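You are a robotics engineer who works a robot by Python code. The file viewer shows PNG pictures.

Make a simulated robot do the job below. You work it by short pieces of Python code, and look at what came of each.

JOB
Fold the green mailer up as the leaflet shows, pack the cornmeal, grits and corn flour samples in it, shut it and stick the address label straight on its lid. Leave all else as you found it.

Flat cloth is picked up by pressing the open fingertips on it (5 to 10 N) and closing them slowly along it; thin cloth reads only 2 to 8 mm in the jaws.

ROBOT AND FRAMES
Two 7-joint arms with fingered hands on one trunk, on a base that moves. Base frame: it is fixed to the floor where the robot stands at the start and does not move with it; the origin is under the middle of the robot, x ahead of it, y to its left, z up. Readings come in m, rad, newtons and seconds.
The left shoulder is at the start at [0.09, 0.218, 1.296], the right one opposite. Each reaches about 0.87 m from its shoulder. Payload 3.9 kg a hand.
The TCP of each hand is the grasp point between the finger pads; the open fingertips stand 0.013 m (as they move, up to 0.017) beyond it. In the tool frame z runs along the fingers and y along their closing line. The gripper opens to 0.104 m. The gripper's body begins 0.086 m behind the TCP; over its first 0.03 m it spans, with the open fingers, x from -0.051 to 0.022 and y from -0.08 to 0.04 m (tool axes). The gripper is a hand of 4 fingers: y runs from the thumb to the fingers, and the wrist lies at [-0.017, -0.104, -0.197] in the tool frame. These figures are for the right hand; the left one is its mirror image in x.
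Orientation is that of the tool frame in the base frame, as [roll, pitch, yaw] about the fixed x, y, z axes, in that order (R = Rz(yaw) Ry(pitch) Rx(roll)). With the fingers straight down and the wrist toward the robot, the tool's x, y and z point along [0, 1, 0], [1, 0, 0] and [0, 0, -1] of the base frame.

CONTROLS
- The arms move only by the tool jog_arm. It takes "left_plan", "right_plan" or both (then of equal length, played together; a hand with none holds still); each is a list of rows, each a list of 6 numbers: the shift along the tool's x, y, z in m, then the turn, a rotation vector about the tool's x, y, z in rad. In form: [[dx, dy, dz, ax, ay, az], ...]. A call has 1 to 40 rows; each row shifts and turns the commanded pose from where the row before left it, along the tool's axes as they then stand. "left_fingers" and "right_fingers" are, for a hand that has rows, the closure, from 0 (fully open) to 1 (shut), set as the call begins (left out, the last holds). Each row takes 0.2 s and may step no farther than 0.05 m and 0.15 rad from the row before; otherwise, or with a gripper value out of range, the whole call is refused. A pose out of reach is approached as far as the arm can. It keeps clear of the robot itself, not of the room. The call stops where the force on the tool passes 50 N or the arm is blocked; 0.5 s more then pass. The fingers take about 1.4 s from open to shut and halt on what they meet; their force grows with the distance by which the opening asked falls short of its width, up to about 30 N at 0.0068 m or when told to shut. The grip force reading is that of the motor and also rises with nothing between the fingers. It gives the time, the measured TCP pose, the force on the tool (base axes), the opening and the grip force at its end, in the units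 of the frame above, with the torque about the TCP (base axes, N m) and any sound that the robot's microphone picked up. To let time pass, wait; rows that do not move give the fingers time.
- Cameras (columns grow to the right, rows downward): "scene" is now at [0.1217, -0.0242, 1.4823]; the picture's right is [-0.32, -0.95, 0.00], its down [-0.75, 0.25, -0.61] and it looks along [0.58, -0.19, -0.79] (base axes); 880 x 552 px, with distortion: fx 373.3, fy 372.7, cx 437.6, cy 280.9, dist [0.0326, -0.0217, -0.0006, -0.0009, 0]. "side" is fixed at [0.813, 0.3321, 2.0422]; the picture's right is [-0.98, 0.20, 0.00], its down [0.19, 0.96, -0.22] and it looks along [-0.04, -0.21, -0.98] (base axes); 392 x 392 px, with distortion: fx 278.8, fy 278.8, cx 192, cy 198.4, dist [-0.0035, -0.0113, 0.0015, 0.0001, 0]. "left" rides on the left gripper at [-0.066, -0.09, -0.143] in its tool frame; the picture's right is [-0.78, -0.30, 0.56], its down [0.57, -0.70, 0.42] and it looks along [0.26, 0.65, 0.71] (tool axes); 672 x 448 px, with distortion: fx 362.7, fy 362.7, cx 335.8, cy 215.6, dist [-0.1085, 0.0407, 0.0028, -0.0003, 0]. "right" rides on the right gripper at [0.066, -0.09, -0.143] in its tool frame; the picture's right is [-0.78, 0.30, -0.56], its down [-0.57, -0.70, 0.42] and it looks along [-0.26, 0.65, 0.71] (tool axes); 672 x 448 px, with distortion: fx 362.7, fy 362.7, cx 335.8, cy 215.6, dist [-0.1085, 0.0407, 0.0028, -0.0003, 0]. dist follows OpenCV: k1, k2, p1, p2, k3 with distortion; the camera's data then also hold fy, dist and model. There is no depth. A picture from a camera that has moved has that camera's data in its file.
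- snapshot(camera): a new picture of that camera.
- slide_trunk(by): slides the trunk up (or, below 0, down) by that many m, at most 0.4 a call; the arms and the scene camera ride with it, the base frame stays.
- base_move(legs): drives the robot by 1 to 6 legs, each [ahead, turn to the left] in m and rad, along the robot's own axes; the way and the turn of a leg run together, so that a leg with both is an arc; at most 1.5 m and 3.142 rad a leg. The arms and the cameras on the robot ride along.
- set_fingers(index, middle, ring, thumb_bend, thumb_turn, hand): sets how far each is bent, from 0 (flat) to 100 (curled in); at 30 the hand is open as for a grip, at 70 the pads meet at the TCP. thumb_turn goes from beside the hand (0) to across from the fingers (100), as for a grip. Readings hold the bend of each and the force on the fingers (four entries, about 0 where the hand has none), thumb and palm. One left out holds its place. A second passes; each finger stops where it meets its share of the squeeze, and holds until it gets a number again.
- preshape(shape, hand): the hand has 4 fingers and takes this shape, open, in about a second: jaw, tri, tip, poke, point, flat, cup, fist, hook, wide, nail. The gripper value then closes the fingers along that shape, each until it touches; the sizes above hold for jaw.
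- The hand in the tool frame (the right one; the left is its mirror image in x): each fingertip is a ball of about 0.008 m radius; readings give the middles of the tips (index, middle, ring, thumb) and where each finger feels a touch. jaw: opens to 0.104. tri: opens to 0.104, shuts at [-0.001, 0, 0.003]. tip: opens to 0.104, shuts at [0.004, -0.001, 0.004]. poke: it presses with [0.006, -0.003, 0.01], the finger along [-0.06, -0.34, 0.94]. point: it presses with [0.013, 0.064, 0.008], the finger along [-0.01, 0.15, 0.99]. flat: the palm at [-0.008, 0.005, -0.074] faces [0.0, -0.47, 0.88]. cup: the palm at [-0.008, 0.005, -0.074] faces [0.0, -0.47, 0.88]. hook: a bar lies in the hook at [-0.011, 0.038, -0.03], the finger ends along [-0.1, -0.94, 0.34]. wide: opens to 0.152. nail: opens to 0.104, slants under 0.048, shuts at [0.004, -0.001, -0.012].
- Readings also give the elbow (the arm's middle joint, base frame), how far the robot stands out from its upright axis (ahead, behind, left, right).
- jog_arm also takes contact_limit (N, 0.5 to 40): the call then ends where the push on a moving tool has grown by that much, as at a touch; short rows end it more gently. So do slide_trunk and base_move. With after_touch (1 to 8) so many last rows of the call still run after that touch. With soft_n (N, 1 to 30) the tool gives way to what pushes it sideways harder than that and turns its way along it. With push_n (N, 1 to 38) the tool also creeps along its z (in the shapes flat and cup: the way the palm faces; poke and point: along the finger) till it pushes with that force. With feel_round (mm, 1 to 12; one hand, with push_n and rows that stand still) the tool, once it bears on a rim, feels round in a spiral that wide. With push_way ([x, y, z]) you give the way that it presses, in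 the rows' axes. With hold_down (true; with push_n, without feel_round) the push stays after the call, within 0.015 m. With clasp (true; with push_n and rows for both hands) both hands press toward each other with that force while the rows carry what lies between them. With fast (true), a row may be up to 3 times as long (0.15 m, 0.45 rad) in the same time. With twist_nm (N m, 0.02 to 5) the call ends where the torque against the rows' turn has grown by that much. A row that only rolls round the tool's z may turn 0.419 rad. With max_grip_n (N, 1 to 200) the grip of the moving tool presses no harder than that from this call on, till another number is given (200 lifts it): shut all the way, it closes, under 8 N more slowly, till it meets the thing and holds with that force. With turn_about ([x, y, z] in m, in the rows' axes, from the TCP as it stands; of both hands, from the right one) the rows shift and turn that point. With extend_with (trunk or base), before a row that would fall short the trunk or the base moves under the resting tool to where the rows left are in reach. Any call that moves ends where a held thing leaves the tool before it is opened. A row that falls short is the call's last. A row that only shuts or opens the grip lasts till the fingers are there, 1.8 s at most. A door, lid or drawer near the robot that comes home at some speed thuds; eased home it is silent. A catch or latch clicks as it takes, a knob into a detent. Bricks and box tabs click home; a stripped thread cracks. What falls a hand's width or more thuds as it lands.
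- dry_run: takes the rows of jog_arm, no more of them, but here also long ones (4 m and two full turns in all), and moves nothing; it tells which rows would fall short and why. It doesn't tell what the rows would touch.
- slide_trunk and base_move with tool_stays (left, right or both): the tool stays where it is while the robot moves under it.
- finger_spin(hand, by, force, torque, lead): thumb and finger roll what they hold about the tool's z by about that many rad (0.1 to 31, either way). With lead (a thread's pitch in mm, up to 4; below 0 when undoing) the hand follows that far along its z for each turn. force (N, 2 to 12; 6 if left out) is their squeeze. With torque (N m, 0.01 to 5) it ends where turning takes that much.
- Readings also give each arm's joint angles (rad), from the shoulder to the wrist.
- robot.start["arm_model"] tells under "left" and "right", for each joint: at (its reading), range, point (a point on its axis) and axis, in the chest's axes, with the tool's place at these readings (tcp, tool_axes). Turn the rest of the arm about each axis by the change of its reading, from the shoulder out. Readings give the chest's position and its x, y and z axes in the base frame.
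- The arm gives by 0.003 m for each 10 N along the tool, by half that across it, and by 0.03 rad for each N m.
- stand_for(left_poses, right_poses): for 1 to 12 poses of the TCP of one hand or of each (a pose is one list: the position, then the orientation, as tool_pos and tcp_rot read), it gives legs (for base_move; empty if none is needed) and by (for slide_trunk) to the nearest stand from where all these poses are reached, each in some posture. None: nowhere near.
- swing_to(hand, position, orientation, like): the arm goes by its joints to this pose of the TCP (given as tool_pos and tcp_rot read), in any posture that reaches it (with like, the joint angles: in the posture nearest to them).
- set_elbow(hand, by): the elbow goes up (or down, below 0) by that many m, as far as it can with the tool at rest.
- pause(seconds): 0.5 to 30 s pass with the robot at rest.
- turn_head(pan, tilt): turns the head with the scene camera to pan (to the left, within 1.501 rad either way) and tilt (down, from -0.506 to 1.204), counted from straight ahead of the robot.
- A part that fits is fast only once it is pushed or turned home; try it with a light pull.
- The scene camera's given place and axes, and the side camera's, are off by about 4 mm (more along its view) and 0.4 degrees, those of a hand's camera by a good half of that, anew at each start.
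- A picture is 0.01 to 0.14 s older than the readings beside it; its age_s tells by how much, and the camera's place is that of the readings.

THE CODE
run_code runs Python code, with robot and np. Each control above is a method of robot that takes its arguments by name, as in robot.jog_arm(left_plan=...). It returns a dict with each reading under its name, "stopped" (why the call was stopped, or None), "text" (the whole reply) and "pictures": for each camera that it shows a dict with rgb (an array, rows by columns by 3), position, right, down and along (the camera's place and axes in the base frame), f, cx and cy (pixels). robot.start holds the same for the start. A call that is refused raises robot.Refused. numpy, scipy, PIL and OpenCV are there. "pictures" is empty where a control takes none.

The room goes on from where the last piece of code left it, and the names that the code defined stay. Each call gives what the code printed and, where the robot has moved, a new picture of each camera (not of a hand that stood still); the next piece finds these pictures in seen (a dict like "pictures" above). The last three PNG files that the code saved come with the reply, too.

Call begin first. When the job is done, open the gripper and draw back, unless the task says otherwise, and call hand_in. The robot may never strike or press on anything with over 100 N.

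Request:
begin()

```text
The code runs in /workdir/runs/start0.
t: 0.0
left_tool_pos: [0.5992, 0.0176, 1.1044]
left_tcp_rot: [3.141, 0.0, 1.571]
left_wrist_force: [0.1, 0.0, 0.4]
left_wrist_torque: [0.0, 0.0, -0.02]
left_finger_gap: 0.1038
left_finger_force: 0.0
left_shape: jaw
left_bend: [30.0, 30.0, 30.0, 30.0, 98.0]
left_finger forces: [0.0, 0.0, 0.0, 0.1, 0.1, 0.0]
left_fingertips: [[-0.012, 0.0592, 0.003], [0.0113, 0.06, 0.004], [0.0356, 0.0597, -0.0001], [-0.0002, -0.0603, 0.0012]]
left_joint angles: [1.468, 0.859, -1.215, 1.632, -2.073, 1.314, -2.005]
left_elbow: [0.3519, 0.3454, 1.3173]
right_tool_pos: [0.4671, -0.394, 1.0844]
right_tcp_rot: [3.141, 0.002, 1.571]
right_wrist_force: [1.4, -0.4, 0.0]
right_wrist_torque: [0.03, 0.01, -0.01]
right_finger_gap: 0.1036
right_finger_force: 0.0
right_shape: jaw
right_bend: [30.0, 30.0, 30.0, 30.0, 98.0]
right_finger forces: [0.0, 0.0, 0.0, 0.0, 0.0, 0.0]
right_fingertips: [[0.0125, 0.0583, 0.0033], [-0.0109, 0.0604, 0.004], [-0.0352, 0.0593, -0.0005], [0.0, -0.0595, 0.0006]]
right_joint angles: [0.009, 2.532, -0.641, 2.309, 0.595, -0.024, 1.695]
right_elbow: [0.0934, -0.4021, 1.5068]
trunk travel left (down, up): [-0.731, 0.209]
robot x, y, heading: [0.0019, 0.0012, -0.0]
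stands out: [0.676, 0.235, 0.411, 0.485]
chest position: [-0.0, 0.0008, 1.278]
chest axes: [[1.0, 0.0, -0.0002], [0.0, 1.0, 0.0001], [0.0002, -0.0001, 1.0]]
head pan, tilt: [-0.325, 0.916]
at 0 s; pictures: scene, right, left, side
```

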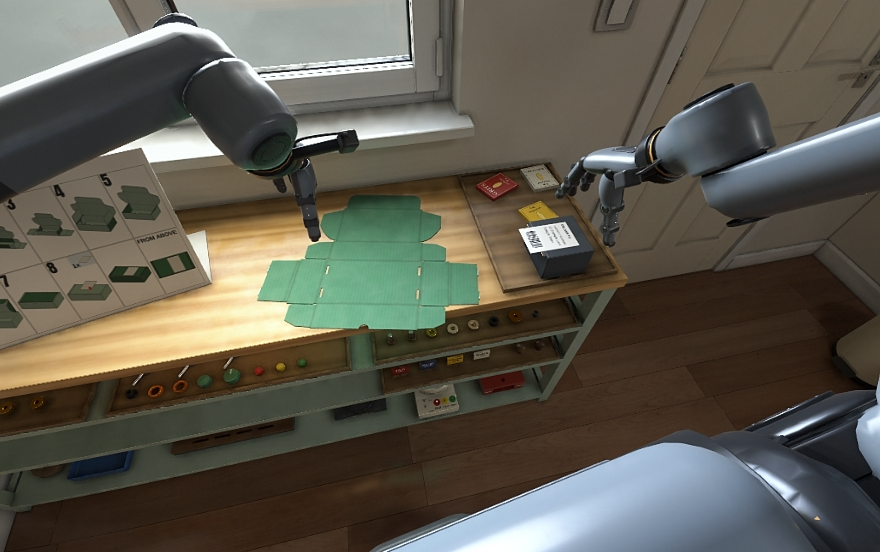

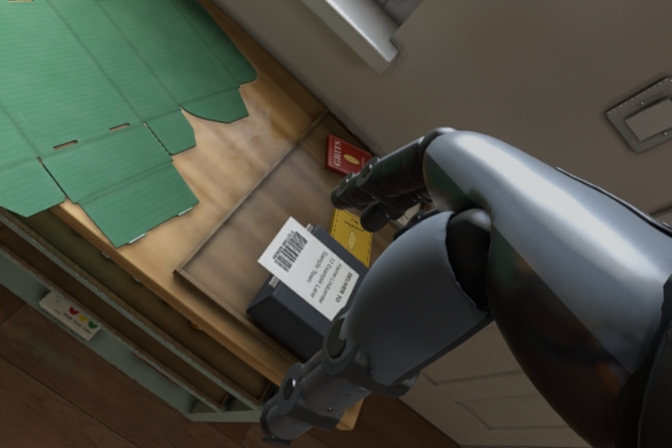

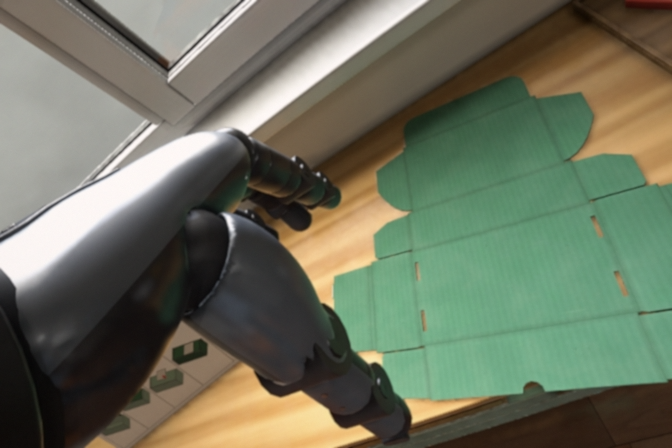

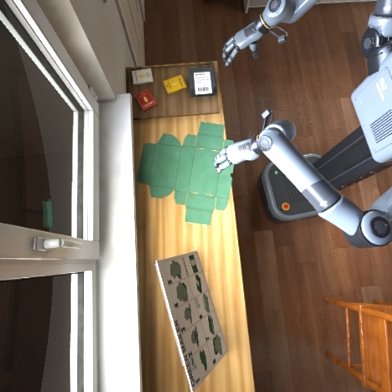

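```python
import json, time, os
print(robot.start.keys())
for k,v in robot.start['pictures'].items():
    print(k, {a:(b if a!='rgb' else b.shape) for a,b in v.items()})
print(robot.start['arm_model'])
print([m for m in dir(robot) if not m.startswith('_')])
print(os.listdir('.'))
r=robot.turn_head(pan=0.55, tilt=0.75)
print(r['text'])
```

```text
dict_keys(['stopped', 'text', 't', 'left_tool_pos', 'left_tcp_rot', 'left_wrist_force', 'left_wrist_torque', 'left_finger_gap', 'left_finger_force', 'left_shape', 'left_bend', 'left_finger forces', 'left_fingertips', 'left_joint angles', 'left_elbow', 'right_tool_pos', 'right_tcp_rot', 'right_wrist_force', 'right_wrist_torque', 'right_finger_gap', 'right_finger_force', 'right_shape', 'right_bend', 'right_finger forces', 'right_fingertips', 'right_joint angles', 'right_elbow', 'trunk travel left (down, up)', 'robot x, y, heading', 'stands out', 'chest position', 'chest axes', 'head pan, tilt', 'pictures', 'arm_model'])
scene {'position': array([ 0.1217, -0.0242,  1.4823]), 'right': array([-0.3195, -0.9476,  0.    ]), 'down': array([-0.7518,  0.2535, -0.6087]), 'along': array([ 0.5768, -0.1944, -0.7934]), 'f': 373.3, 'cx': 437.6, 'cy': 280.9, 'fy': 372.7, 'dist': array([ 0.0326, -0.0217, -0.0006, -0.0009,  0.    ]), 'model': 'radial', 'age_s': 0.047, 'rgb': (552, 880, 3)}
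right {'position': array([ 0.3765, -0.3262,  1.2272]), 'right': array([ 0.2958, -0.7759,  0.5573]), 'down': array([-0.7009, -0.5726, -0.4252]), 'along': array([ 0.6491, -0.2648, -0.7133]), 'f': 362.7, 'cx': 335.8, 'cy': 215.6, 'fy': 362.7, 'dist': array([-0.1085,  0.0407,  0.0028, -0.0003,  0.    ]), 'model': 'radial', 'age_s': 0.022, 'rgb': (448, 672, 3)}
left {'position': array([ 0.5089, -0.0482,  1.2482]), 'right': array([-0.2957, -0.7761, -0.5569]), 'down': array([-0.7014,  0.5723, -0.425 ]), 'along': array([ 0.6486,  0.265 , -0.7136]), 'f': 362.7, 'cx': 335.8, 'cy': 215.6, 'fy': 362.7, 'dist': array([-0.1085,  0.0407,  0.0028, -0.0003,  0.    ]), 'model': 'radial', 'age_s': 0.05, 'rgb': (448, 672, 3)}
side {'position': array([0.813 , 0.3321, 2.0422]), 'right': array([-0.98  ,  0.1989,  0.    ]), 'down': array([ 0.1941,  0.9565, -0.2179]), 'along': array([-0.0433, -0.2135, -0.976 ]), 'f': 278.8, 'cx': 192.0, 'cy': 198.4, 'fy': 278.8, 'dist': array([-0.0035, -0.0113,  0.0015,  0.0001,  0.    ]), 'model': 'radial', 'age_s': 0.097, 'rgb': (392, 392, 3)}
{'left': {'at': [1.46712, 0.85853, -1.2144, 1.63206, -2.07293, 1.31493, -2.00538], 'range': [[-1.15192, 2.96706], [-0.40143, 2.56563], [-2.56563, 2.56563], [0.03491, 2.51327], [-2.86234, 2.86234], [-2.00713, 2.00713], [-3.00197, 3.00197]], 'point': [[0.0698, 0.1537, 0.0001], [0.0902, 0.2177, 0.0177], [0.1634, 0.2639, 0.024], [0.3499, 0.3464, 0.0402], [0.428, 0.265, 0.0471], [0.4941, 0.0357, 0.0236], [0.5272, 0.0356, -0.0204]], 'axis': [[0.0001, -0.9554, -0.2954], [0.1033, -0.2938, 0.9503], [-0.8435, -0.5322, -0.0729], [0.0872, -0.0017, -0.9962], [-0.4775, 0.8776, -0.0433], [0.7244, 0.4211, 0.5459], [-0.6019, 0.0002, 0.7986]], 'slides': [False, False, False, False, False, False, False], 'tcp': [0.5986, 0.0188, -0.173], 'tool_axes':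 [[0.0002, 1.0, -0.0002], [1.0, -0.0002, 0.0001], [0.0001, -0.0002, -1.0]]}, 'right': {'at': [0.0082, 2.533, -0.64019, 2.30925, 0.59568, -0.02391, 1.69541], 'range': [[-1.15192, 2.96706], [-0.40143, 2.56563], [-2.56563, 2.56563], [0.03491, 2.51327], [-2.86234, 2.86234], [-2.00713, 2.00713], [-3.00197, 3.00197]], 'point': [[0.0698, -0.1534, 0.0001], [0.0699, -0.2229, 0.0001], [0.0695, -0.2725, 0.0713], [0.0925, -0.4028, 0.2274], [0.1739, -0.4226, 0.1515], [0.3616, -0.4094, 0.0028], [0.3947, -0.4094, -0.0411]], 'axis': [[-0.0001, -0.9553, 0.2956], [-1.0, -0.0024, -0.008], [-0.0052, -0.5717, 0.8205], [0.592, 0.6595, 0.4633], [0.5994, 0.0239, -0.8001], [0.7923, 0.1244, 0.5973], [0.602, 0.0001, -0.7985]], 'slides': [False, False, False, False, False, False, False], 'tcp': [0.4661, -0.3926, -0.1937], 'tool_axes': [[-0.0001, 1.0, 0.0001], [1.0, 0.0001, 0.0002], [0.0002, 0.0001, -1.0]]}}
['Refused', 'start']
['now.json', '.link', '.new', '.mark', '.shown', 'printed.txt', 'pics']
t: 1.6
left_tool_pos: [0.5992, 0.0176, 1.1044]
left_tcp_rot: [3.141, 0.0, 1.571]
left_wrist_force: [-0.5, 0.2, 0.0]
left_wrist_torque: [-0.01, -0.01, 0.01]
left_finger_gap: 0.1038
left_finger_force: 0.0
left_shape: jaw
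left_bend: [30.0, 30.0, 30.0, 30.0, 98.0]
left_finger forces: [0.0, 0.0, 0.1, 0.0, 0.0, 0.0]
left_fingertips: [[-0.012, 0.0592, 0.003], [0.0113, 0.06, 0.004], [0.0356, 0.0597, -0.0001], [-0.0002, -0.0603, 0.0012]]
left_joint angles: [1.468, 0.859, -1.215, 1.632, -2.073, 1.314, -2.005]
left_elbow: [0.3519, 0.3454, 1.3173]
right_tool_pos: [0.4671, -0.394, 1.0844]
right_tcp_rot: [3.141, 0.002, 1.571]
right_wrist_force: [-0.6, 0.5, 0.5]
right_wrist_torque: [0.0, -0.01, -0.01]
right_finger_gap: 0.1036
right_finger_force: 0.0
right_shape: jaw
right_bend: [30.0, 30.0, 30.0, 30.0, 98.0]
right_finger forces: [0.1, 0.0, 0.0, 0.0, 0.0, 0.1]
right_fingertips: [[0.0125, 0.0583, 0.0033], [-0.0109, 0.0604, 0.004], [-0.0352, 0.0593, -0.0005], [0.0, -0.0595, 0.0006]]
right_joint angles: [0.009, 2.532, -0.641, 2.309, 0.595, -0.024, 1.695]
right_elbow: [0.0934, -0.4021, 1.5068]
trunk travel left (down, up): [-0.731, 0.209]
robot x, y, heading: [0.0019, 0.0012, -0.0]
stands out: [0.676, 0.235, 0.411, 0.485]
chest position: [-0.0, 0.0008, 1.278]
chest axes: [[1.0, 0.0, -0.0002], [0.0, 1.0, 0.0001], [0.0002, -0.0001, 1.0]]
head pan, tilt: [0.55, 0.752]
at 2 s; pictures: scene, side
```

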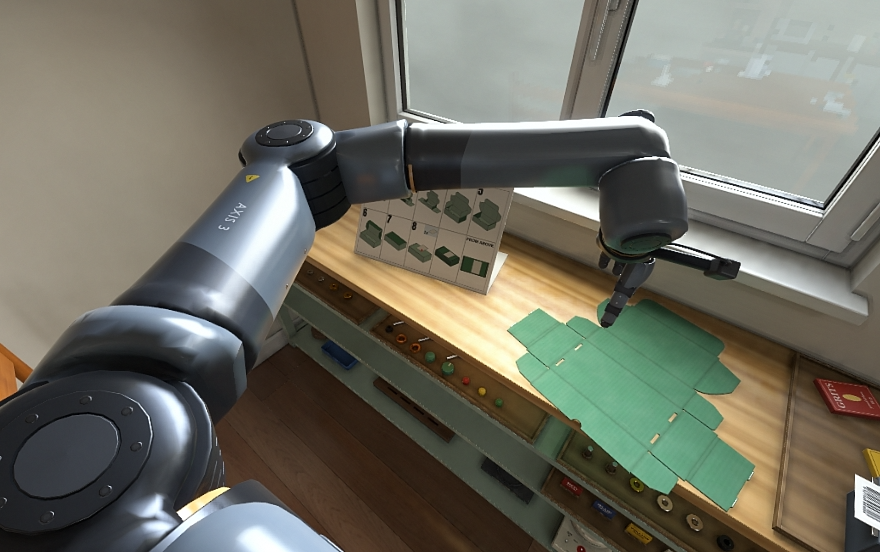

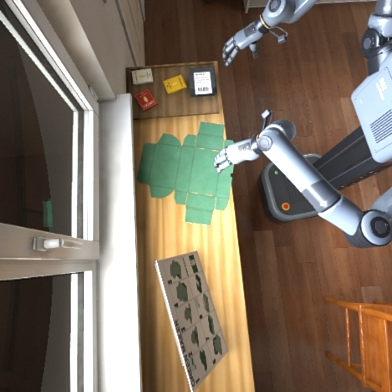

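```python
lib = r'''
import numpy as np, cv2
from scipy.spatial.transform import Rotation as Rot
from PIL import Image
np.set_printoptions(precision=4, suppress=True, linewidth=160)
def K_of(p): return np.array([[p['f'],0,p['cx']],[0,p['fy'],p['cy']],[0,0,1.]])
def Rc(p): return np.array([p['right'],p['down'],p['along']],float)
def ray(p,uv):
    u=cv2.undistortPointsIter(np.array([[uv]],float),K_of(p),np.array(p['dist'],float),None,None,(cv2.TERM_CRITERIA_COUNT|cv2.TERM_CRITERIA_EPS,50,1e-9))[0,0]
    d=Rc(p).T@np.array([u[0],u[1],1.]); return np.array(p['position'],float), d/np.linalg.norm(d)
def onz(p,uv,z):
    o,d=ray(p,uv); return o+d*(z-o[2])/d[2]
def onplane(p,uv,p0,n):
    o,d=ray(p,uv); return o+d*(np.dot(np.array(p0)-o,n))/np.dot(d,n)
def proj(p,X):
    X=np.atleast_2d(np.array(X,float)); Y=(X-np.array(p['position']))@Rc(p).T
    x=Y[:,0]/Y[:,2]; y=Y[:,1]/Y[:,2]; k1,k2,p1,p2,k3=p['dist']; r2=x*x+y*y
    s=1+k1*r2+k2*r2*r2+k3*r2**3
    xd=x*s+2*p1*x*y+p2*(r2+2*x*x); yd=y*s+p1*(r2+2*y*y)+2*p2*x*y
    return np.stack([xd*p['f']+p['cx'],yd*p['fy']+p['cy']],1)
def tri(obs):
    A=np.zeros((3,3)); b=np.zeros(3)
    for p,uv in obs:
        o,d=ray(p,uv); M=np.eye(3)-np.outer(d,d); A+=M; b+=M@o
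    X=np.linalg.solve(A,b)
    return X,[np.round(proj(p,X)[0]-np.array(uv),1) for p,uv in obs]
def crop(p,x0,y0,x1,y1,s=3,name='crop.png',grid=True,pts=None):
    im=p['rgb'] if isinstance(p,dict) else p
    c=cv2.resize(np.ascontiguousarray(im[y0:y1,x0:x1]),None,fx=s,fy=s,interpolation=cv2.INTER_CUBIC)
    if grid:
        st=20 if s>=3 else 50
        for x in range((x0//st+1)*st,x1,st):
            X=int((x-x0+0.5)*s); cv2.line(c,(X,0),(X,8),(255,255,0),1); cv2.putText(c,str(x),(X-12,20),0,0.38,(255,255,0),1)
        for y in range((y0//st+1)*st,y1,st):
            Y=int((y-y0+0.5)*s); cv2.line(c,(0,Y),(8,Y),(255,255,0),1); cv2.putText(c,str(y),(10,Y+4),0,0.38,(255,255,0),1)
    if pts is not None:
        for q in pts: cv2.circle(c,(int((q[0]-x0+0.5)*s),int((q[1]-y0+0.5)*s)),2,(255,0,0),-1)
    Image.fromarray(c).save(name); return c
def ortho(p,z,xr,yr,res=0.0005,name='ortho.png',grid=True,step=0.02):
    # picture: up = +x, left = +y
    xs=np.arange(xr[1],xr[0],-res); ys=np.arange(yr[1],yr[0],-res)
    X,Y=np.meshgrid(xs,ys,indexing='ij'); P=np.stack([X.ravel(),Y.ravel(),np.full(X.size,z)],1)
    uv=proj(p,P).astype(np.float32)
    Yc=(P-np.array(p['position']))@Rc(p).T
    bad=(Yc[:,2]<=0.01)|(np.hypot(Yc[:,0],Yc[:,1])/np.maximum(Yc[:,2],1e-6)>1.5)
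    uv[bad]=-10
    im=cv2.remap(np.ascontiguousarray(p['rgb']),uv[:,0].reshape(X.shape),uv[:,1].reshape(X.shape),cv2.INTER_CUBIC)
    if grid:
        for x in np.arange(np.ceil(xr[0]/step)*step,xr[1],step):
            i=int(round((xr[1]-x)/res)); cv2.line(im,(0,i),(8,i),(255,255,0),1); cv2.putText(im,'%.2f'%x,(10,i+4),0,0.36,(255,255,0),1)
        for y in np.arange(np.ceil(yr[0]/step)*step,yr[1],step):
            j=int(round((yr[1]-y)/res)); cv2.line(im,(j,0),(j,8),(255,255,0),1); cv2.putText(im,'%.2f'%y,(j-16,20),0,0.33,(255,255,0),1)
    if name: Image.fromarray(im).save(name)
    return im
'''
open('lib.py','w').write(lib); exec(lib)
S0=robot.start['pictures']; S1=dict(seen)
crop(S0['scene'],240,180,500,345,4,'a.png')
crop(S0['left'],320,60,672,420,3,'b.png')
crop(S1['scene'],490,280,770,520,4,'c.png')
print(os.listdir('pics'))
```

```text
['001_scene.png', '001_right.png', '000_scene.png', '003_side.png', '000_left.json', '003_right.png', '001_right.json', '000_left.png', '003_left.json', '000_scene.json', '001_side.png', '001_side.json', '003_side.json', '003_scene.json', '003_scene.png', '000_right.png', '001_left.png', '001_left.json', '000_side.json', '003_right.json', '003_left.png', '001_scene.json', '000_right.json', '000_side.png']
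at 2 s; pictures: a.png, b.png, c.png
```

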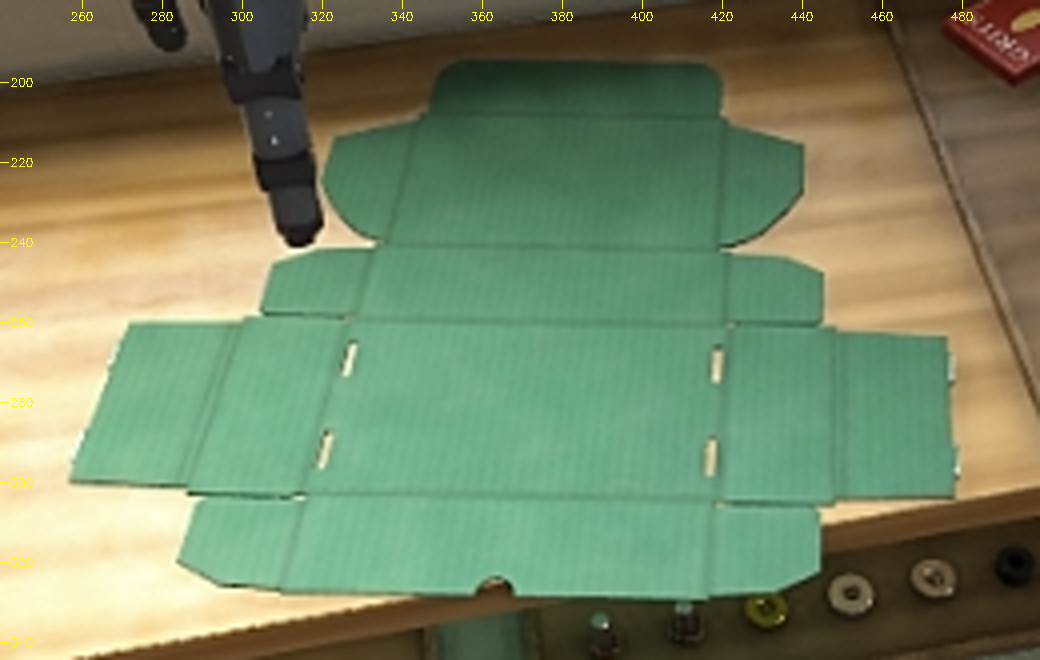

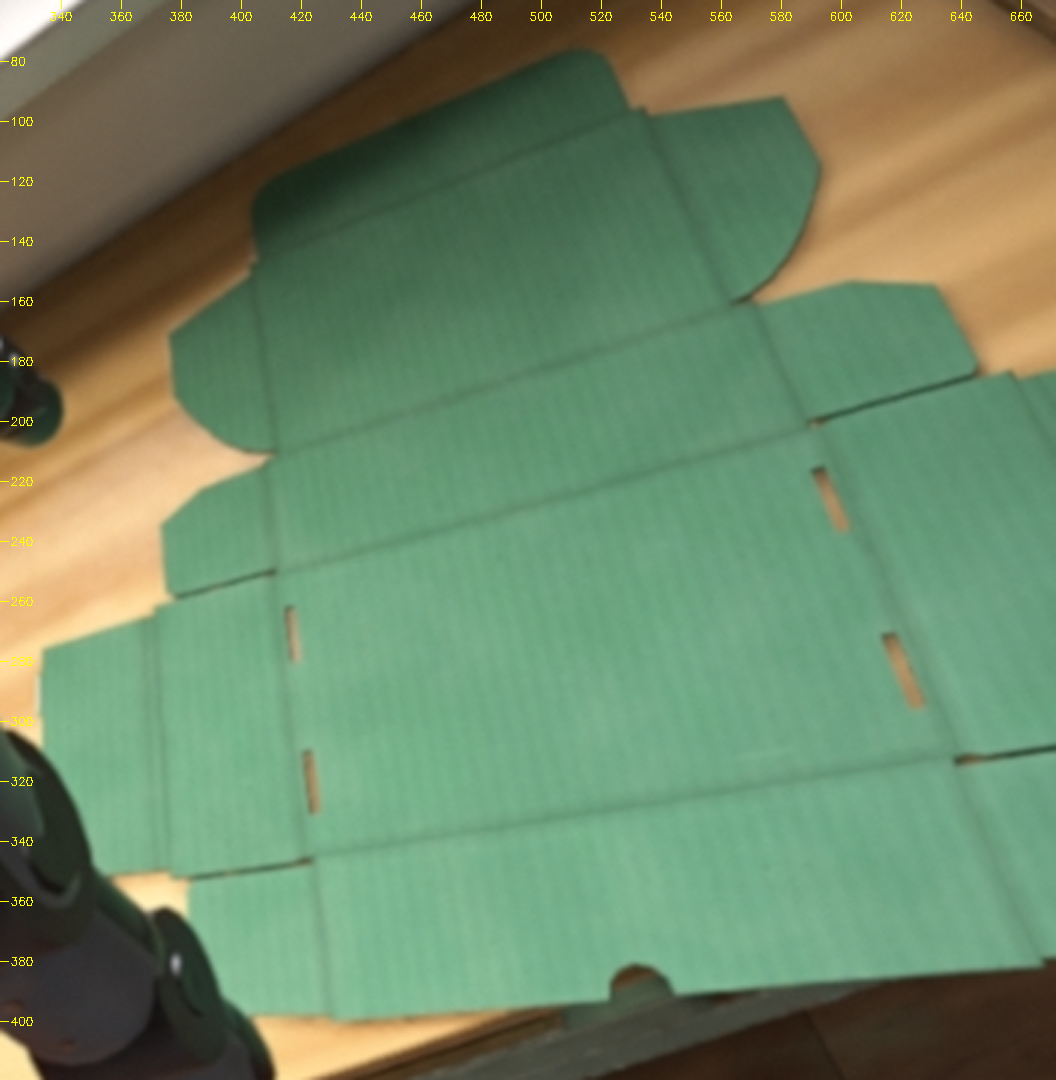

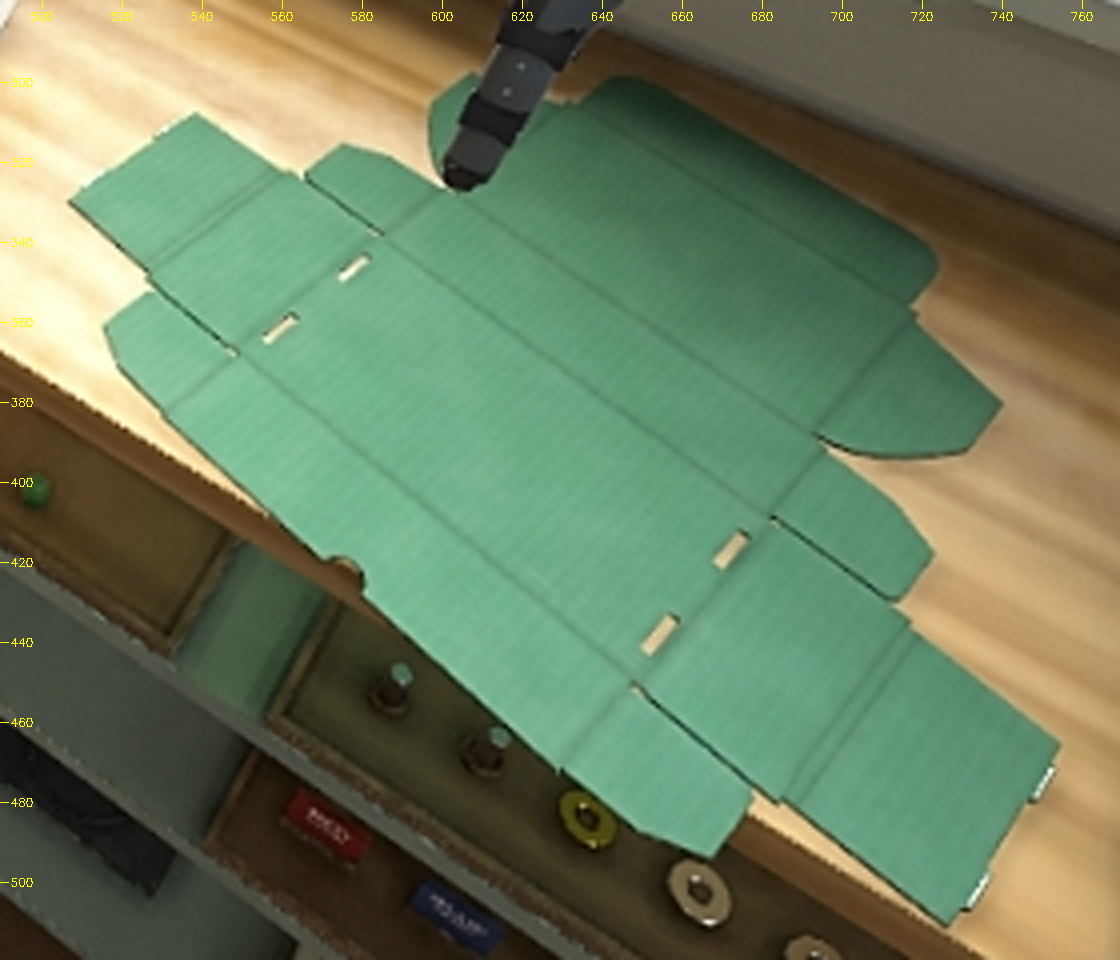

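```python
sl={'LB':[(327,269),(416.8,270.5),(490+354/4-.5,280+268/4-.5)],'LF':[(321,291.75),(423.2,320.2),(490+280/4-.5,280+328/4-.5)],'RB':[(419,270.5),(596.5,225.8),(490+731/4-.5,280+550/4-.5)],'RF':[(417.25,293.75),(620.5,283.2),(490+660/4-.5,280+635/4-.5)]}
for k,v in sl.items(): print(k,tri([(S0['scene'],v[0]),(S0['left'],v[1]),(S1['scene'],v[2])]))
print(tri([(S0['scene'],sl['RB'][0]),(S0['left'],sl['RB'][1]),(S0['right'],(119,127))]))
print(tri([(S0['scene'],sl['RF'][0]),(S0['left'],sl['RF'][1]),(S0['right'],(65,145))]))
```

```text
LB (array([0.7573, 0.0448, 0.7752]), [array([ 0.6, -0.3]), array([0. , 0.3]), array([-0.6, -0.2])])
LF (array([0.6861, 0.0677, 0.7835]), [array([ 0.4, -0.3]), array([-0.1,  0.2]), array([-0.4, -0. ])])
RB (array([ 0.6697, -0.1651,  0.7909]), [array([ 1.2, -0.8]), array([-3.5,  3. ]), array([0.9, 0.4])])
RF (array([ 0.6044, -0.1412,  0.7925]), [array([ 1.3, -0.8]), array([-3.6,  2.5]), array([0.5, 0.4])])
(array([ 0.6649, -0.1632,  0.8001]), [array([ 0.9, -1.6]), array([-2. ,  3.8]), array([0.5, 0.9])])
(array([ 0.6015, -0.1398,  0.7993]), [array([ 1. , -1.4]), array([-2.5,  3.7]), array([0.7, 1. ])])
at 2 s; pictures: none, as the robot has not moved
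```

```python
ortho(S0['scene'],0.80,(0.40,1.0),(-0.70,0.40),0.001,'a.png',step=0.05)
ortho(S0['side'],0.80,(0.30,1.1),(-0.70,0.90),0.0015,'b.png',step=0.1)
```

```text
at 2 s; pictures: a.png, b.png
```

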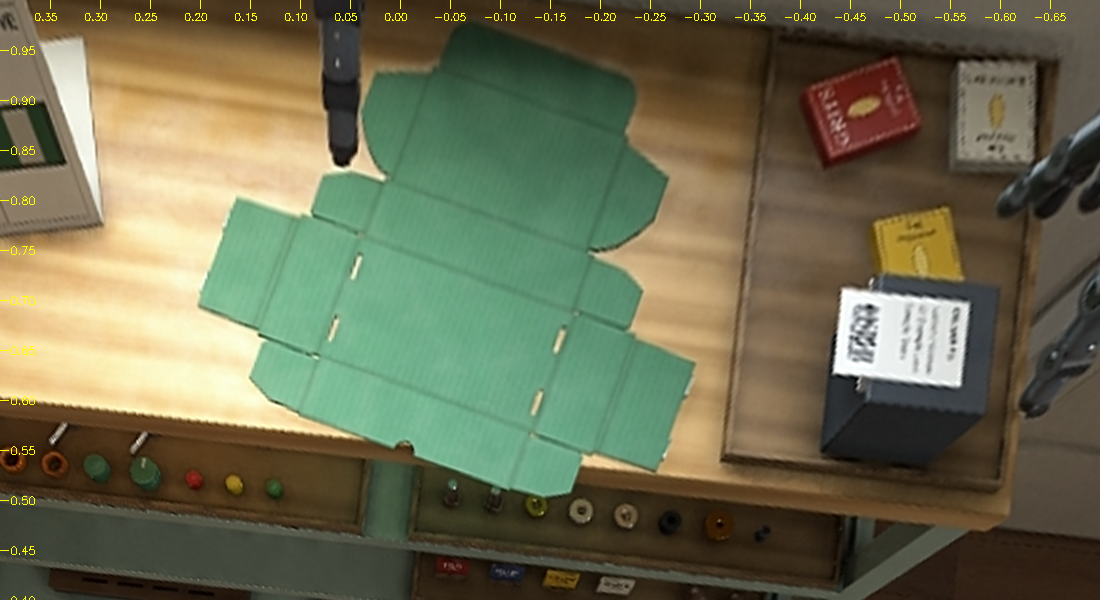

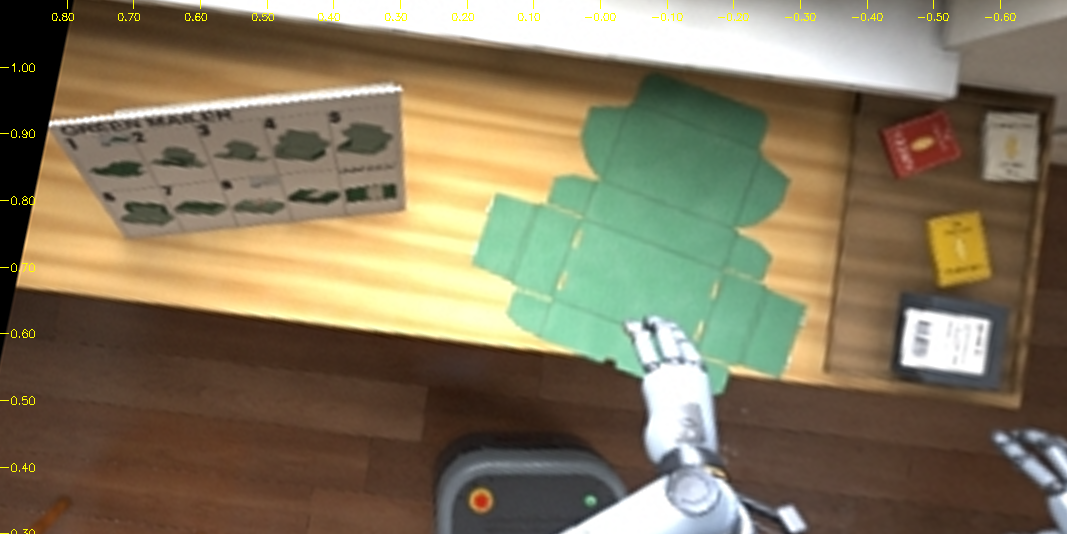

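```python
lib2 = r'''
ST={'r':None}
def upd(r):
    ST['r']=r; return r
def pose(h,r=None):
    r=r or ST['r']; return np.array(r[h+'_tool_pos'],float), Rot.from_euler('xyz',r[h+'_tcp_rot']).as_matrix()
def eul(R): return [float(a) for a in Rot.from_matrix(R).as_euler('xyz')]
def Rz(a): return Rot.from_euler('z',a,degrees=True).as_matrix()
def Ry(a): return Rot.from_euler('y',a,degrees=True).as_matrix()
def Rx(a): return Rot.from_euler('x',a,degrees=True).as_matrix()
def Rax(ax,a): ax=np.array(ax,float); return Rot.from_rotvec(ax/np.linalg.norm(ax)*np.radians(a)).as_matrix()
RD=np.array([[0,1,0],[1,0,0],[0,0,-1.]])
def nrows(p0,R0,p1,R1,step=0.03,ast=0.12):
    a=np.linalg.norm(Rot.from_matrix(R0.T@R1).as_rotvec())
    return int(max(1,np.ceil(np.linalg.norm(p1-p0)/step-1e-6),np.ceil(a/ast-1e-6)))
def interp(p0,R0,p1,R1,n):
    rv=Rot.from_matrix(R0.T@R1).as_rotvec()
    return [(p0+(p1-p0)*i/n,R0@Rot.from_rotvec(rv*i/n).as_matrix()) for i in range(1,n+1)]
def torows(p,R,poses):
    rows=[]
    for q,Q in poses:
        rows.append([float(a) for a in list(R.T@(q-p))+list(Rot.from_matrix(R.T@Q).as_rotvec())]); p,R=q,Q
    return rows
def path(h,wps,step=0.03,ast=0.12,start=None):
    p,R=start or pose(h); out=[]
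    for w in wps:
        q=np.array(w[0],float); Q=R if w[1] is None else w[1]
        out+=interp(p,R,q,Q,nrows(p,R,q,Q,step,ast)); p,R=q,Q
    return out
def brief(r,hs=('left','right')):
    s='t %.1f stopped: %s'%(r['t'],r['stopped'])
    for h in hs:
        s+='\n %s pos %s rot %s F %s T %s gap %s ff %s'%(h,r[h+'_tool_pos'],r[h+'_tcp_rot'],r[h+'_wrist_force'],r[h+'_wrist_torque'],r.get(h+'_finger_gap'),r.get(h+'_finger forces'))
    known=set(robot.start.keys())
    for l in r['text'].split('\n'):
        if l.split(':')[0] not in known and not l.startswith('stopped'): s+='\n  | '+l
    print(s)
def go(h,wps,step=0.03,ast=0.12,fingers=None,quiet=False,hold=0,**kw):
    ps=path(h,wps,step,ast); p,R=pose(h); rows=torows(p,R,ps)+[[0]*6]*hold
    for i in range(0,len(rows),40):
        a={h+'_plan':rows[i:i+40]}; a.update(kw)
        if fingers is not None: a[h+'_fingers']=fingers
        r=upd(robot.jog_arm(**a))
        if r['stopped']: break
    if not quiet: brief(r,(h,))
    return r
def dry(h,wps,start=None):
    p,R=pose(h); rows=torows(p,R,[(np.array(w[0],float),w[1]) for w in wps])
    r=robot.dry_run(**{h+'_plan':rows}); return r
def snap(c):
    r=robot.snapshot(camera=c); return r['pictures'][c]
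def save(p,name): Image.fromarray(p['rgb']).save(name)
'''
open('lib2.py','w').write(lib2); exec(lib2)
upd(r)
CAML=np.array([-0.066,-0.09,-0.143]); CAMR=np.array([0.066,-0.09,-0.143])
p,R=pose('left')
RCL=R.T@Rc(S0['left']).T  # camera axes in tool frame (columns)
p,R2=pose('right'); RCR=R2.T@Rc(S0['right']).T
print(RCL,RCR)
# left cam: put at (0.45,0.5,1.15), look at leaflet
def campose(h,cpos,target,roll=0):
    a=np.array(target,float)-cpos; a/=np.linalg.norm(a)
    rt=np.cross(a,[0,0,1.]); rt/=np.linalg.norm(rt); dn=np.cross(a,rt)
    C=np.stack([rt,dn,a],1)@Rz(roll)
    R=C@(RCL if h=='left' else RCR).T
    return np.array(cpos)-R@(CAML if h=='left' else CAMR),R
for roll in (0,30,45):
    q,Q=campose('left',np.array([0.47,0.50,1.13]),[0.80,0.60,0.85],roll)
    print(roll,q,Q, dry('left',[(q,Q)])['text'])
```

```text
[[-0.776   0.5724  0.2649]
 [-0.2962 -0.7015  0.6482]
 [ 0.5567  0.4246  0.714 ]] [[-0.7771 -0.5716 -0.2635]
 [ 0.296  -0.7013  0.6486]
 [-0.5556  0.4259  0.7142]]
0 [0.5814 0.5319 0.9904] [[-0.3736  0.8189  0.4358]
 [ 0.6977  0.5576 -0.4497]
 [-0.6113  0.136  -0.7797]] left hand would fall short: row 1 (row 1: joint 7 at its end (1 is at the shoulder); short by 0.014 m and 0.017 rad; another posture of the arm reaches the last pose; with extend_with the robot looks for a place from which the rows are in reach)
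left fingertips at the last pose, as now bent (base frame): [[0.635, 0.556, 1.004], [0.628, 0.572, 0.989], [0.617, 0.591, 0.978], [0.532, 0.499, 0.982]]
30 [0.5785 0.5498 0.9934] [[-0.1461  0.9648  0.2189]
 [ 0.957   0.1939 -0.2156]
 [-0.2506  0.178  -0.9516]] left hand would fall short: row 1 (row 1: joint 7 at its end (1 is at the shoulder); short by 0.097 m and 0.07 rad; another posture of the arm reaches the last pose; with extend_with the robot looks for a place from which the rows are in reach)
left fingertips at the last pose, as now bent (base frame): [[0.637, 0.55, 1.005], [0.635, 0.572, 0.998], [0.631, 0.596, 0.996], [0.52, 0.539, 0.983]]
45 [0.5795 0.558  0.9975] [[ 0.0071  0.9903  0.1389]
 [ 0.9985  0.0006 -0.0555]
 [-0.0552  0.1391 -0.9887]] left hand would fall short: row 1 (row 1: joint 7 at its end (1 is at the shoulder); short by 0.144 m and 0.035 rad; another posture of the arm reaches the last pose; with extend_with the robot looks for a place from which the rows are in reach)
left fingertips at the last pose, as now bent (base frame): [[0.638, 0.547, 1.004], [0.639, 0.57, 1.002], [0.639, 0.594, 1.005], [0.52, 0.559, 0.989]]
at 2 s; pictures: scene, side
```

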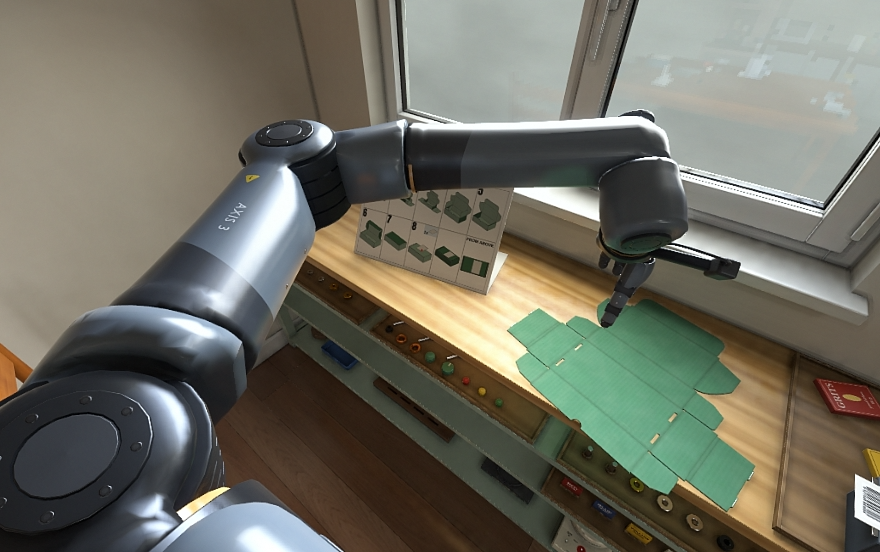

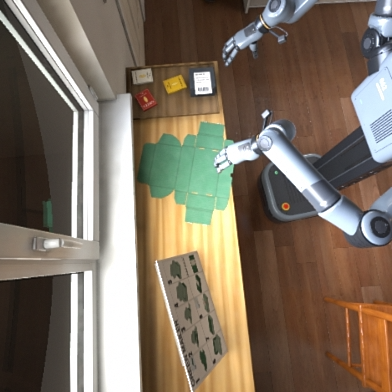

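```python
lib3=r'''
AM=robot.start['arm_model']
def fk(h,q,full=False):
    m=AM[h]; R=np.eye(3); t=np.zeros(3); pts=[]; axs=[]
    for i in range(7):
        a=np.array(m['axis'][i]); a=a/np.linalg.norm(a); c=np.array(m['point'][i])
        pts.append(R@c+t); axs.append(R@a)
        Ri=Rot.from_rotvec(a*(q[i]-m['at'][i])).as_matrix()
        t=t+R@(c-Ri@c); R=R@Ri
    p=R@np.array(m['tcp'])+t; Q=R@np.array(m['tool_axes']).T
    if full: return p,Q,np.array(pts),np.array(axs)
    return p,Q
def chest(r=None):
    r=r or ST['r']; return np.array(r['chest position']),np.array(r['chest axes']).T
def ik(h,p,Q,q0,ch=None,it=80,wq=0.0):
    c,C=ch or chest(); p=C.T@(np.array(p)-c); Q=C.T@Q
    lo,hi=np.array(AM[h]['range']).T; q=np.clip(np.array(q0,float),lo+.02,hi-.02)
    for k in range(it):
        a,A,pts,axs=fk(h,q,True)
        e=np.r_[p-a,0.3*Rot.from_matrix(Q@A.T).as_rotvec()]
        if np.linalg.norm(e)<2e-4: break
        J=np.vstack([np.cross(axs,a-pts).T,0.3*axs.T])
        w=np.minimum(1,np.minimum(q-lo,hi-q)/0.4+0.02); W=np.diag(w)
        dq=W@J.T@np.linalg.solve(J@W@J.T+1e-4*np.eye(6),e)
        n=np.abs(dq).max()
        if n>0.3: dq*=0.3/n
        q=np.clip(q+dq,lo+.02,hi-.02)
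    return q,np.linalg.norm(e)
def iks(h,p,Q,n=30,ch=None,seed=0):
    lo,hi=np.array(AM[h]['range']).T; rs=np.random.RandomState(seed); out=[]; c,C=ch or chest()
    for i in range(n):
        q,e=ik(h,p,Q,lo+(hi-lo)*(0.1+0.8*rs.rand(7)),ch)
        if e<1e-3:
            pts=fk(h,q,True)[2]; out.append((np.minimum(q-lo,hi-q).min(),q,C@pts[3]+c))
    out.sort(key=lambda a:-a[0]); return out
def swing(h,p,Q,like=None):
    a=dict(hand=h,position=[float(x) for x in p],orientation=eul(Q))
    if like is not None: a['like']=[float(x) for x in like]
    r=upd(robot.swing_to(**a)); brief(r,(h,)); print(r[h+'_joint angles'],r[h+'_elbow']); return r
'''
open('lib3.py','w').write(lib3); exec(lib3)
for h in ('left','right'):
    print(fk(h,np.zeros(7),True))
q,Q=campose('left',np.array([0.45,0.52,1.12]),[0.78,0.65,0.86],10)
print(q,Q)
for o in iks('left',q,Q)[:14]: print(o)
```

```text
(array([ 0.0351,  0.2678, -0.8498]), array([[ 0.0001,  0.7988, -0.6016],
       [ 1.    , -0.0002, -0.0002],
       [-0.0002, -0.6016, -0.7988]]), array([[ 0.0698,  0.1537,  0.0001],
       [ 0.0698,  0.2231,  0.0001],
       [ 0.0698,  0.2231, -0.0867],
       [ 0.0997,  0.2231, -0.2891],
       [ 0.0699,  0.223 , -0.3981],
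       [ 0.0699,  0.2845, -0.6299],
       [ 0.0698,  0.2845, -0.6849]]), array([[ 0.0001, -0.9554, -0.2954],
       [ 1.    ,  0.    ,  0.0002],
       [-0.0003,  0.0002,  1.    ],
       [ 0.0001, -1.    ,  0.0002],
       [-0.0002,  0.0002,  1.    ],
       [ 0.    , -1.    ,  0.0002],
       [-0.0003,  0.0002,  1.    ]]))
(array([ 0.0352, -0.2676, -0.8498]), array([[ 0.0002,  0.7987, -0.6017],
       [ 1.    , -0.0001,  0.0001],
       [ 0.    , -0.6017, -0.7987]]), array([[ 0.0698, -0.1534,  0.0001],
       [ 0.0697, -0.2229,  0.0001],
       [ 0.0698, -0.2229, -0.0867],
       [ 0.0997, -0.2229, -0.2891],
       [ 0.0699, -0.2229, -0.3982],
       [ 0.07  , -0.2844, -0.63  ],
       [ 0.07  , -0.2844, -0.6849]]), array([[-0.0001, -0.9553,  0.2956],
       [-1.    ,  0.    , -0.0002],
       [ 0.0002, -0.0001, -1.    ],
       [-0.0001, -1.    ,  0.    ],
       [ 0.0003,  0.    , -1.    ],
       [-0.0001, -1.    , -0.    ],
       [ 0.0002, -0.    , -1.    ]]))
[0.5626 0.5691 0.9865] [[-0.3538  0.8325  0.4265]
 [ 0.7889  0.5105 -0.342 ]
 [-0.5026  0.2154 -0.8373]]
(np.float64(0.9827405473729884), array([-0.1674,  1.5639, -0.429 ,  1.5305,  0.3911,  0.0508,  1.8115]), array([0.0766, 0.5139, 1.261 ]))
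(np.float64(0.9569486379483791), array([-0.1686,  1.544 , -0.4211,  1.4809,  0.1395,  0.0899,  2.045 ]), array([0.0756, 0.5135, 1.2555]))
(np.float64(0.8823379804401081), array([-0.0696,  0.7576,  0.3861,  1.6309,  0.9992, -0.8389,  0.3492]), array([0.0782, 0.4312, 1.0745]))
(np.float64(0.8774949198230906), array([-0.2103,  1.102 ,  0.1476,  1.6358,  1.1639, -0.5304,  0.5801]), array([0.053 , 0.4843, 1.1501]))
(np.float64(0.8496073572923397), array([ 0.1479,  0.4482,  0.6494,  1.6167,  0.7805, -1.1161,  0.1031]), array([0.138 , 0.3635, 1.0318]))
(np.float64(0.8472815592972232), array([ 0.15  ,  0.4459,  0.6518,  1.6165,  0.7784, -1.1182,  0.1009]), array([0.1386, 0.3629, 1.0316]))
(np.float64(0.8212673756969044), array([-0.1715,  1.527 , -0.4042,  1.4497, -0.0128,  0.1144,  2.1807]), array([0.0748, 0.5132, 1.2511]))
(np.float64(0.753266648165674), array([ 0.2478,  0.3518,  0.7606,  1.608 ,  0.6872, -1.2044,  0.004 ]), array([0.1663, 0.3385, 1.0278]))
(np.float64(0.6961836992094124), array([ 0.321 ,  0.2948,  0.8407,  1.6008,  0.6208, -1.2582, -0.0655]), array([0.1864, 0.3227, 1.0289]))
(np.float64(0.6679946045894063), array([ 0.3629,  0.2666,  0.8862,  1.5964,  0.5833, -1.2854, -0.1044]), array([0.1976, 0.3144, 1.0309]))
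(np.float64(0.6585048897402426), array([ 0.3781,  0.2571,  0.9026,  1.5947,  0.5698, -1.2947, -0.1183]), array([0.2015, 0.3116, 1.0318]))
(np.float64(0.5747710415097083), array([ 1.2679,  0.2505,  1.8999,  1.4337, -0.268 , -1.4324, -0.9257]), array([0.3635, 0.2612, 1.2045]))
(np.float64(0.573717240832691), array([ 0.5582,  0.1723,  1.097 ,  1.5728,  0.4118, -1.3835, -0.2799]), array([0.2459, 0.2836, 1.0497]))
(np.float64(0.565221279186003), array([ 0.5853,  0.1638,  1.1261,  1.5687,  0.3884, -1.3937, -0.3038]), array([0.2521, 0.2802, 1.0533]))
at 2 s; pictures: none, as the robot has not moved
```

```python
q1=q+np.array([-0.10,-0.05,0.12])
ql,e=ik('left',q1,Q,[-0.2,1.1,0.15,1.63,1.16,-0.53,0.58]); print(ql,e)
r=swing('left',q1,Q,ql)
r=go('left',[(q,Q)])
```

```text
[-0.7471  1.0853  0.6948  2.1645  1.1707 -0.6972  0.7934] 9.901065052784462e-07
t 6.1 stopped: None
 left pos [0.4624, 0.518, 1.1058] rot [2.886, 0.526, 1.996] F [1.0, 0.2, 0.4] T [0.0, 0.02, 0.01] gap 0.1039 ff [0.0, 0.0, 0.1, 0.1, 0.1, 0.0]
[-0.707, 1.051, 0.688, 2.166, 1.155, -0.735, 0.775] [-0.058, 0.4709, 1.185]
t 7.8 stopped: None
 left pos [0.5651, 0.5689, 0.985] rot [2.895, 0.525, 1.991] F [-0.1, 0.3, -0.3] T [-0.02, 0.03, -0.02] gap 0.1039 ff [0.1, 0.0, 0.0, 0.0, 0.0, 0.0]
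  | left joints allow a turn about the tool's z of: [0.0, -2.618]
at 8 s; pictures: scene, left, side
```

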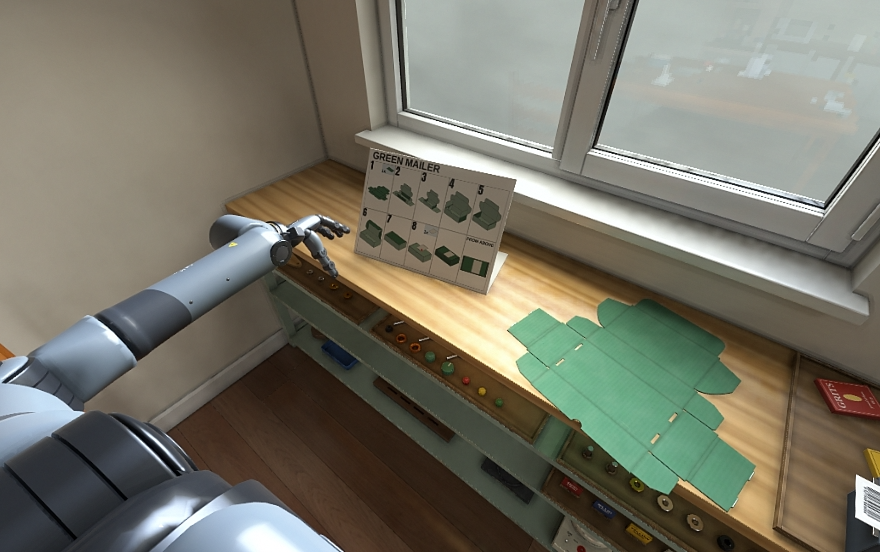

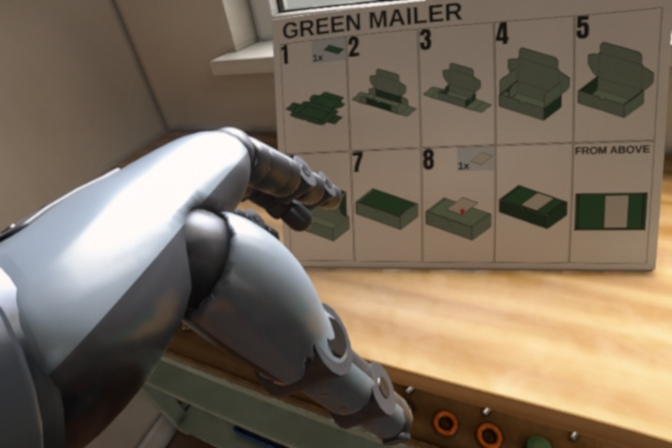

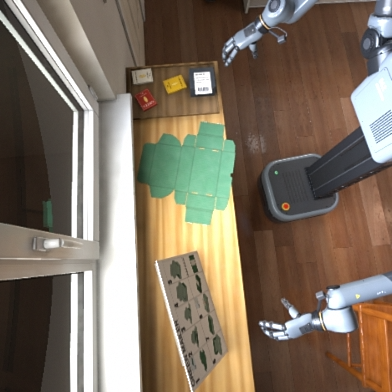

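```python
L1=seen['left']; SC1=seen['scene']
BR=tri([(L1,(655,268)),(SC1,(486,293))]); TL=tri([(L1,(274,14)),(SC1,(370,148))]); BL=tri([(L1,(289,264)),(SC1,(354,253))])
print(BR,TL,BL)
crop(L1,270,0,672,275,3,'a.png',grid=False)
```

```text
(array([0.7782, 0.2971, 0.8082]), [array([0.3, 3.3]), array([ 0.4, -1.3])]) (array([0.8496, 0.7023, 1.0759]), [array([2.8, 1.8]), array([-1. , -0.9])]) (array([0.7319, 0.7042, 0.8076]), [array([0.1, 6.3]), array([ 0.7, -2.5])])
at 8 s; pictures: a.png
```

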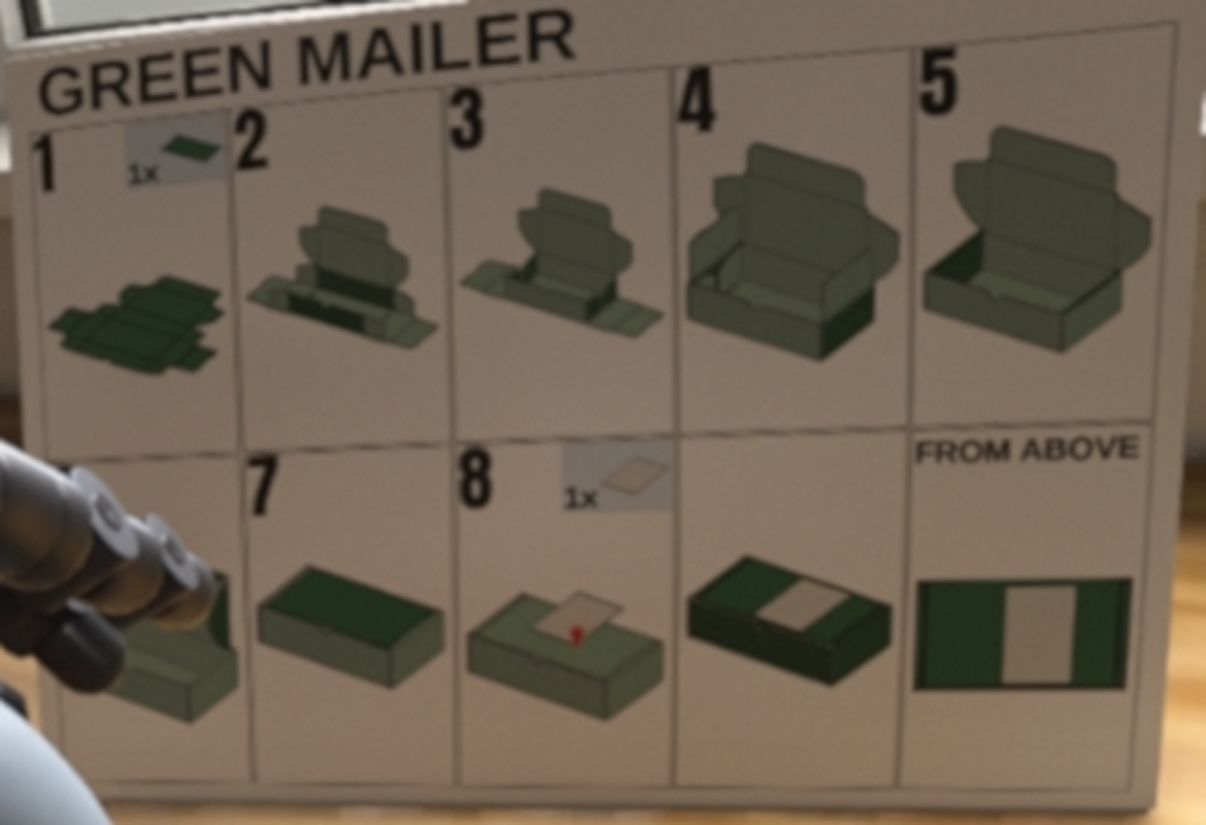

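```python
LP=[]
for d in ([0.08,0.13,0.01],[0.11,0.0,0.0],[0.12,-0.10,-0.03]):
    r=go('left',[(q+np.array(d),Q)],quiet=True); print(r['stopped'],r['left_tool_pos'])
    LP.append(snap('left'))
o=BL[0]; ex=(BR[0]-BL[0]); ey=TL[0]-BL[0]
def rect(p,name,u0=0,u1=1):
    W=int(1500*(u1-u0)); H=1060
    U,V=np.meshgrid(np.linspace(u0,u1,W),np.linspace(1,-0.05,H))
    P=o+U.reshape(-1,1)*ex+V.reshape(-1,1)*ey
    uv=proj(p,P).astype(np.float32)
    im=cv2.remap(np.ascontiguousarray(p['rgb']),uv[:,0].reshape(H,W),uv[:,1].reshape(H,W),cv2.INTER_CUBIC)
    im=(255*np.clip(im/170.,0,1)**0.75).astype(np.uint8)
    Image.fromarray(im).save(name)
rect(LP[0],'a.png',0,0.65); rect(LP[1],'b.png',0.2,1); rect(LP[2],'c.png',0.4,1.02)
```

```text
None [0.6361, 0.6924, 0.9963]
None [0.6733, 0.5698, 0.9879]
None [0.6834, 0.4671, 0.9562]
at 13 s; pictures: scene, left, side, a.png, b.png, c.png
```

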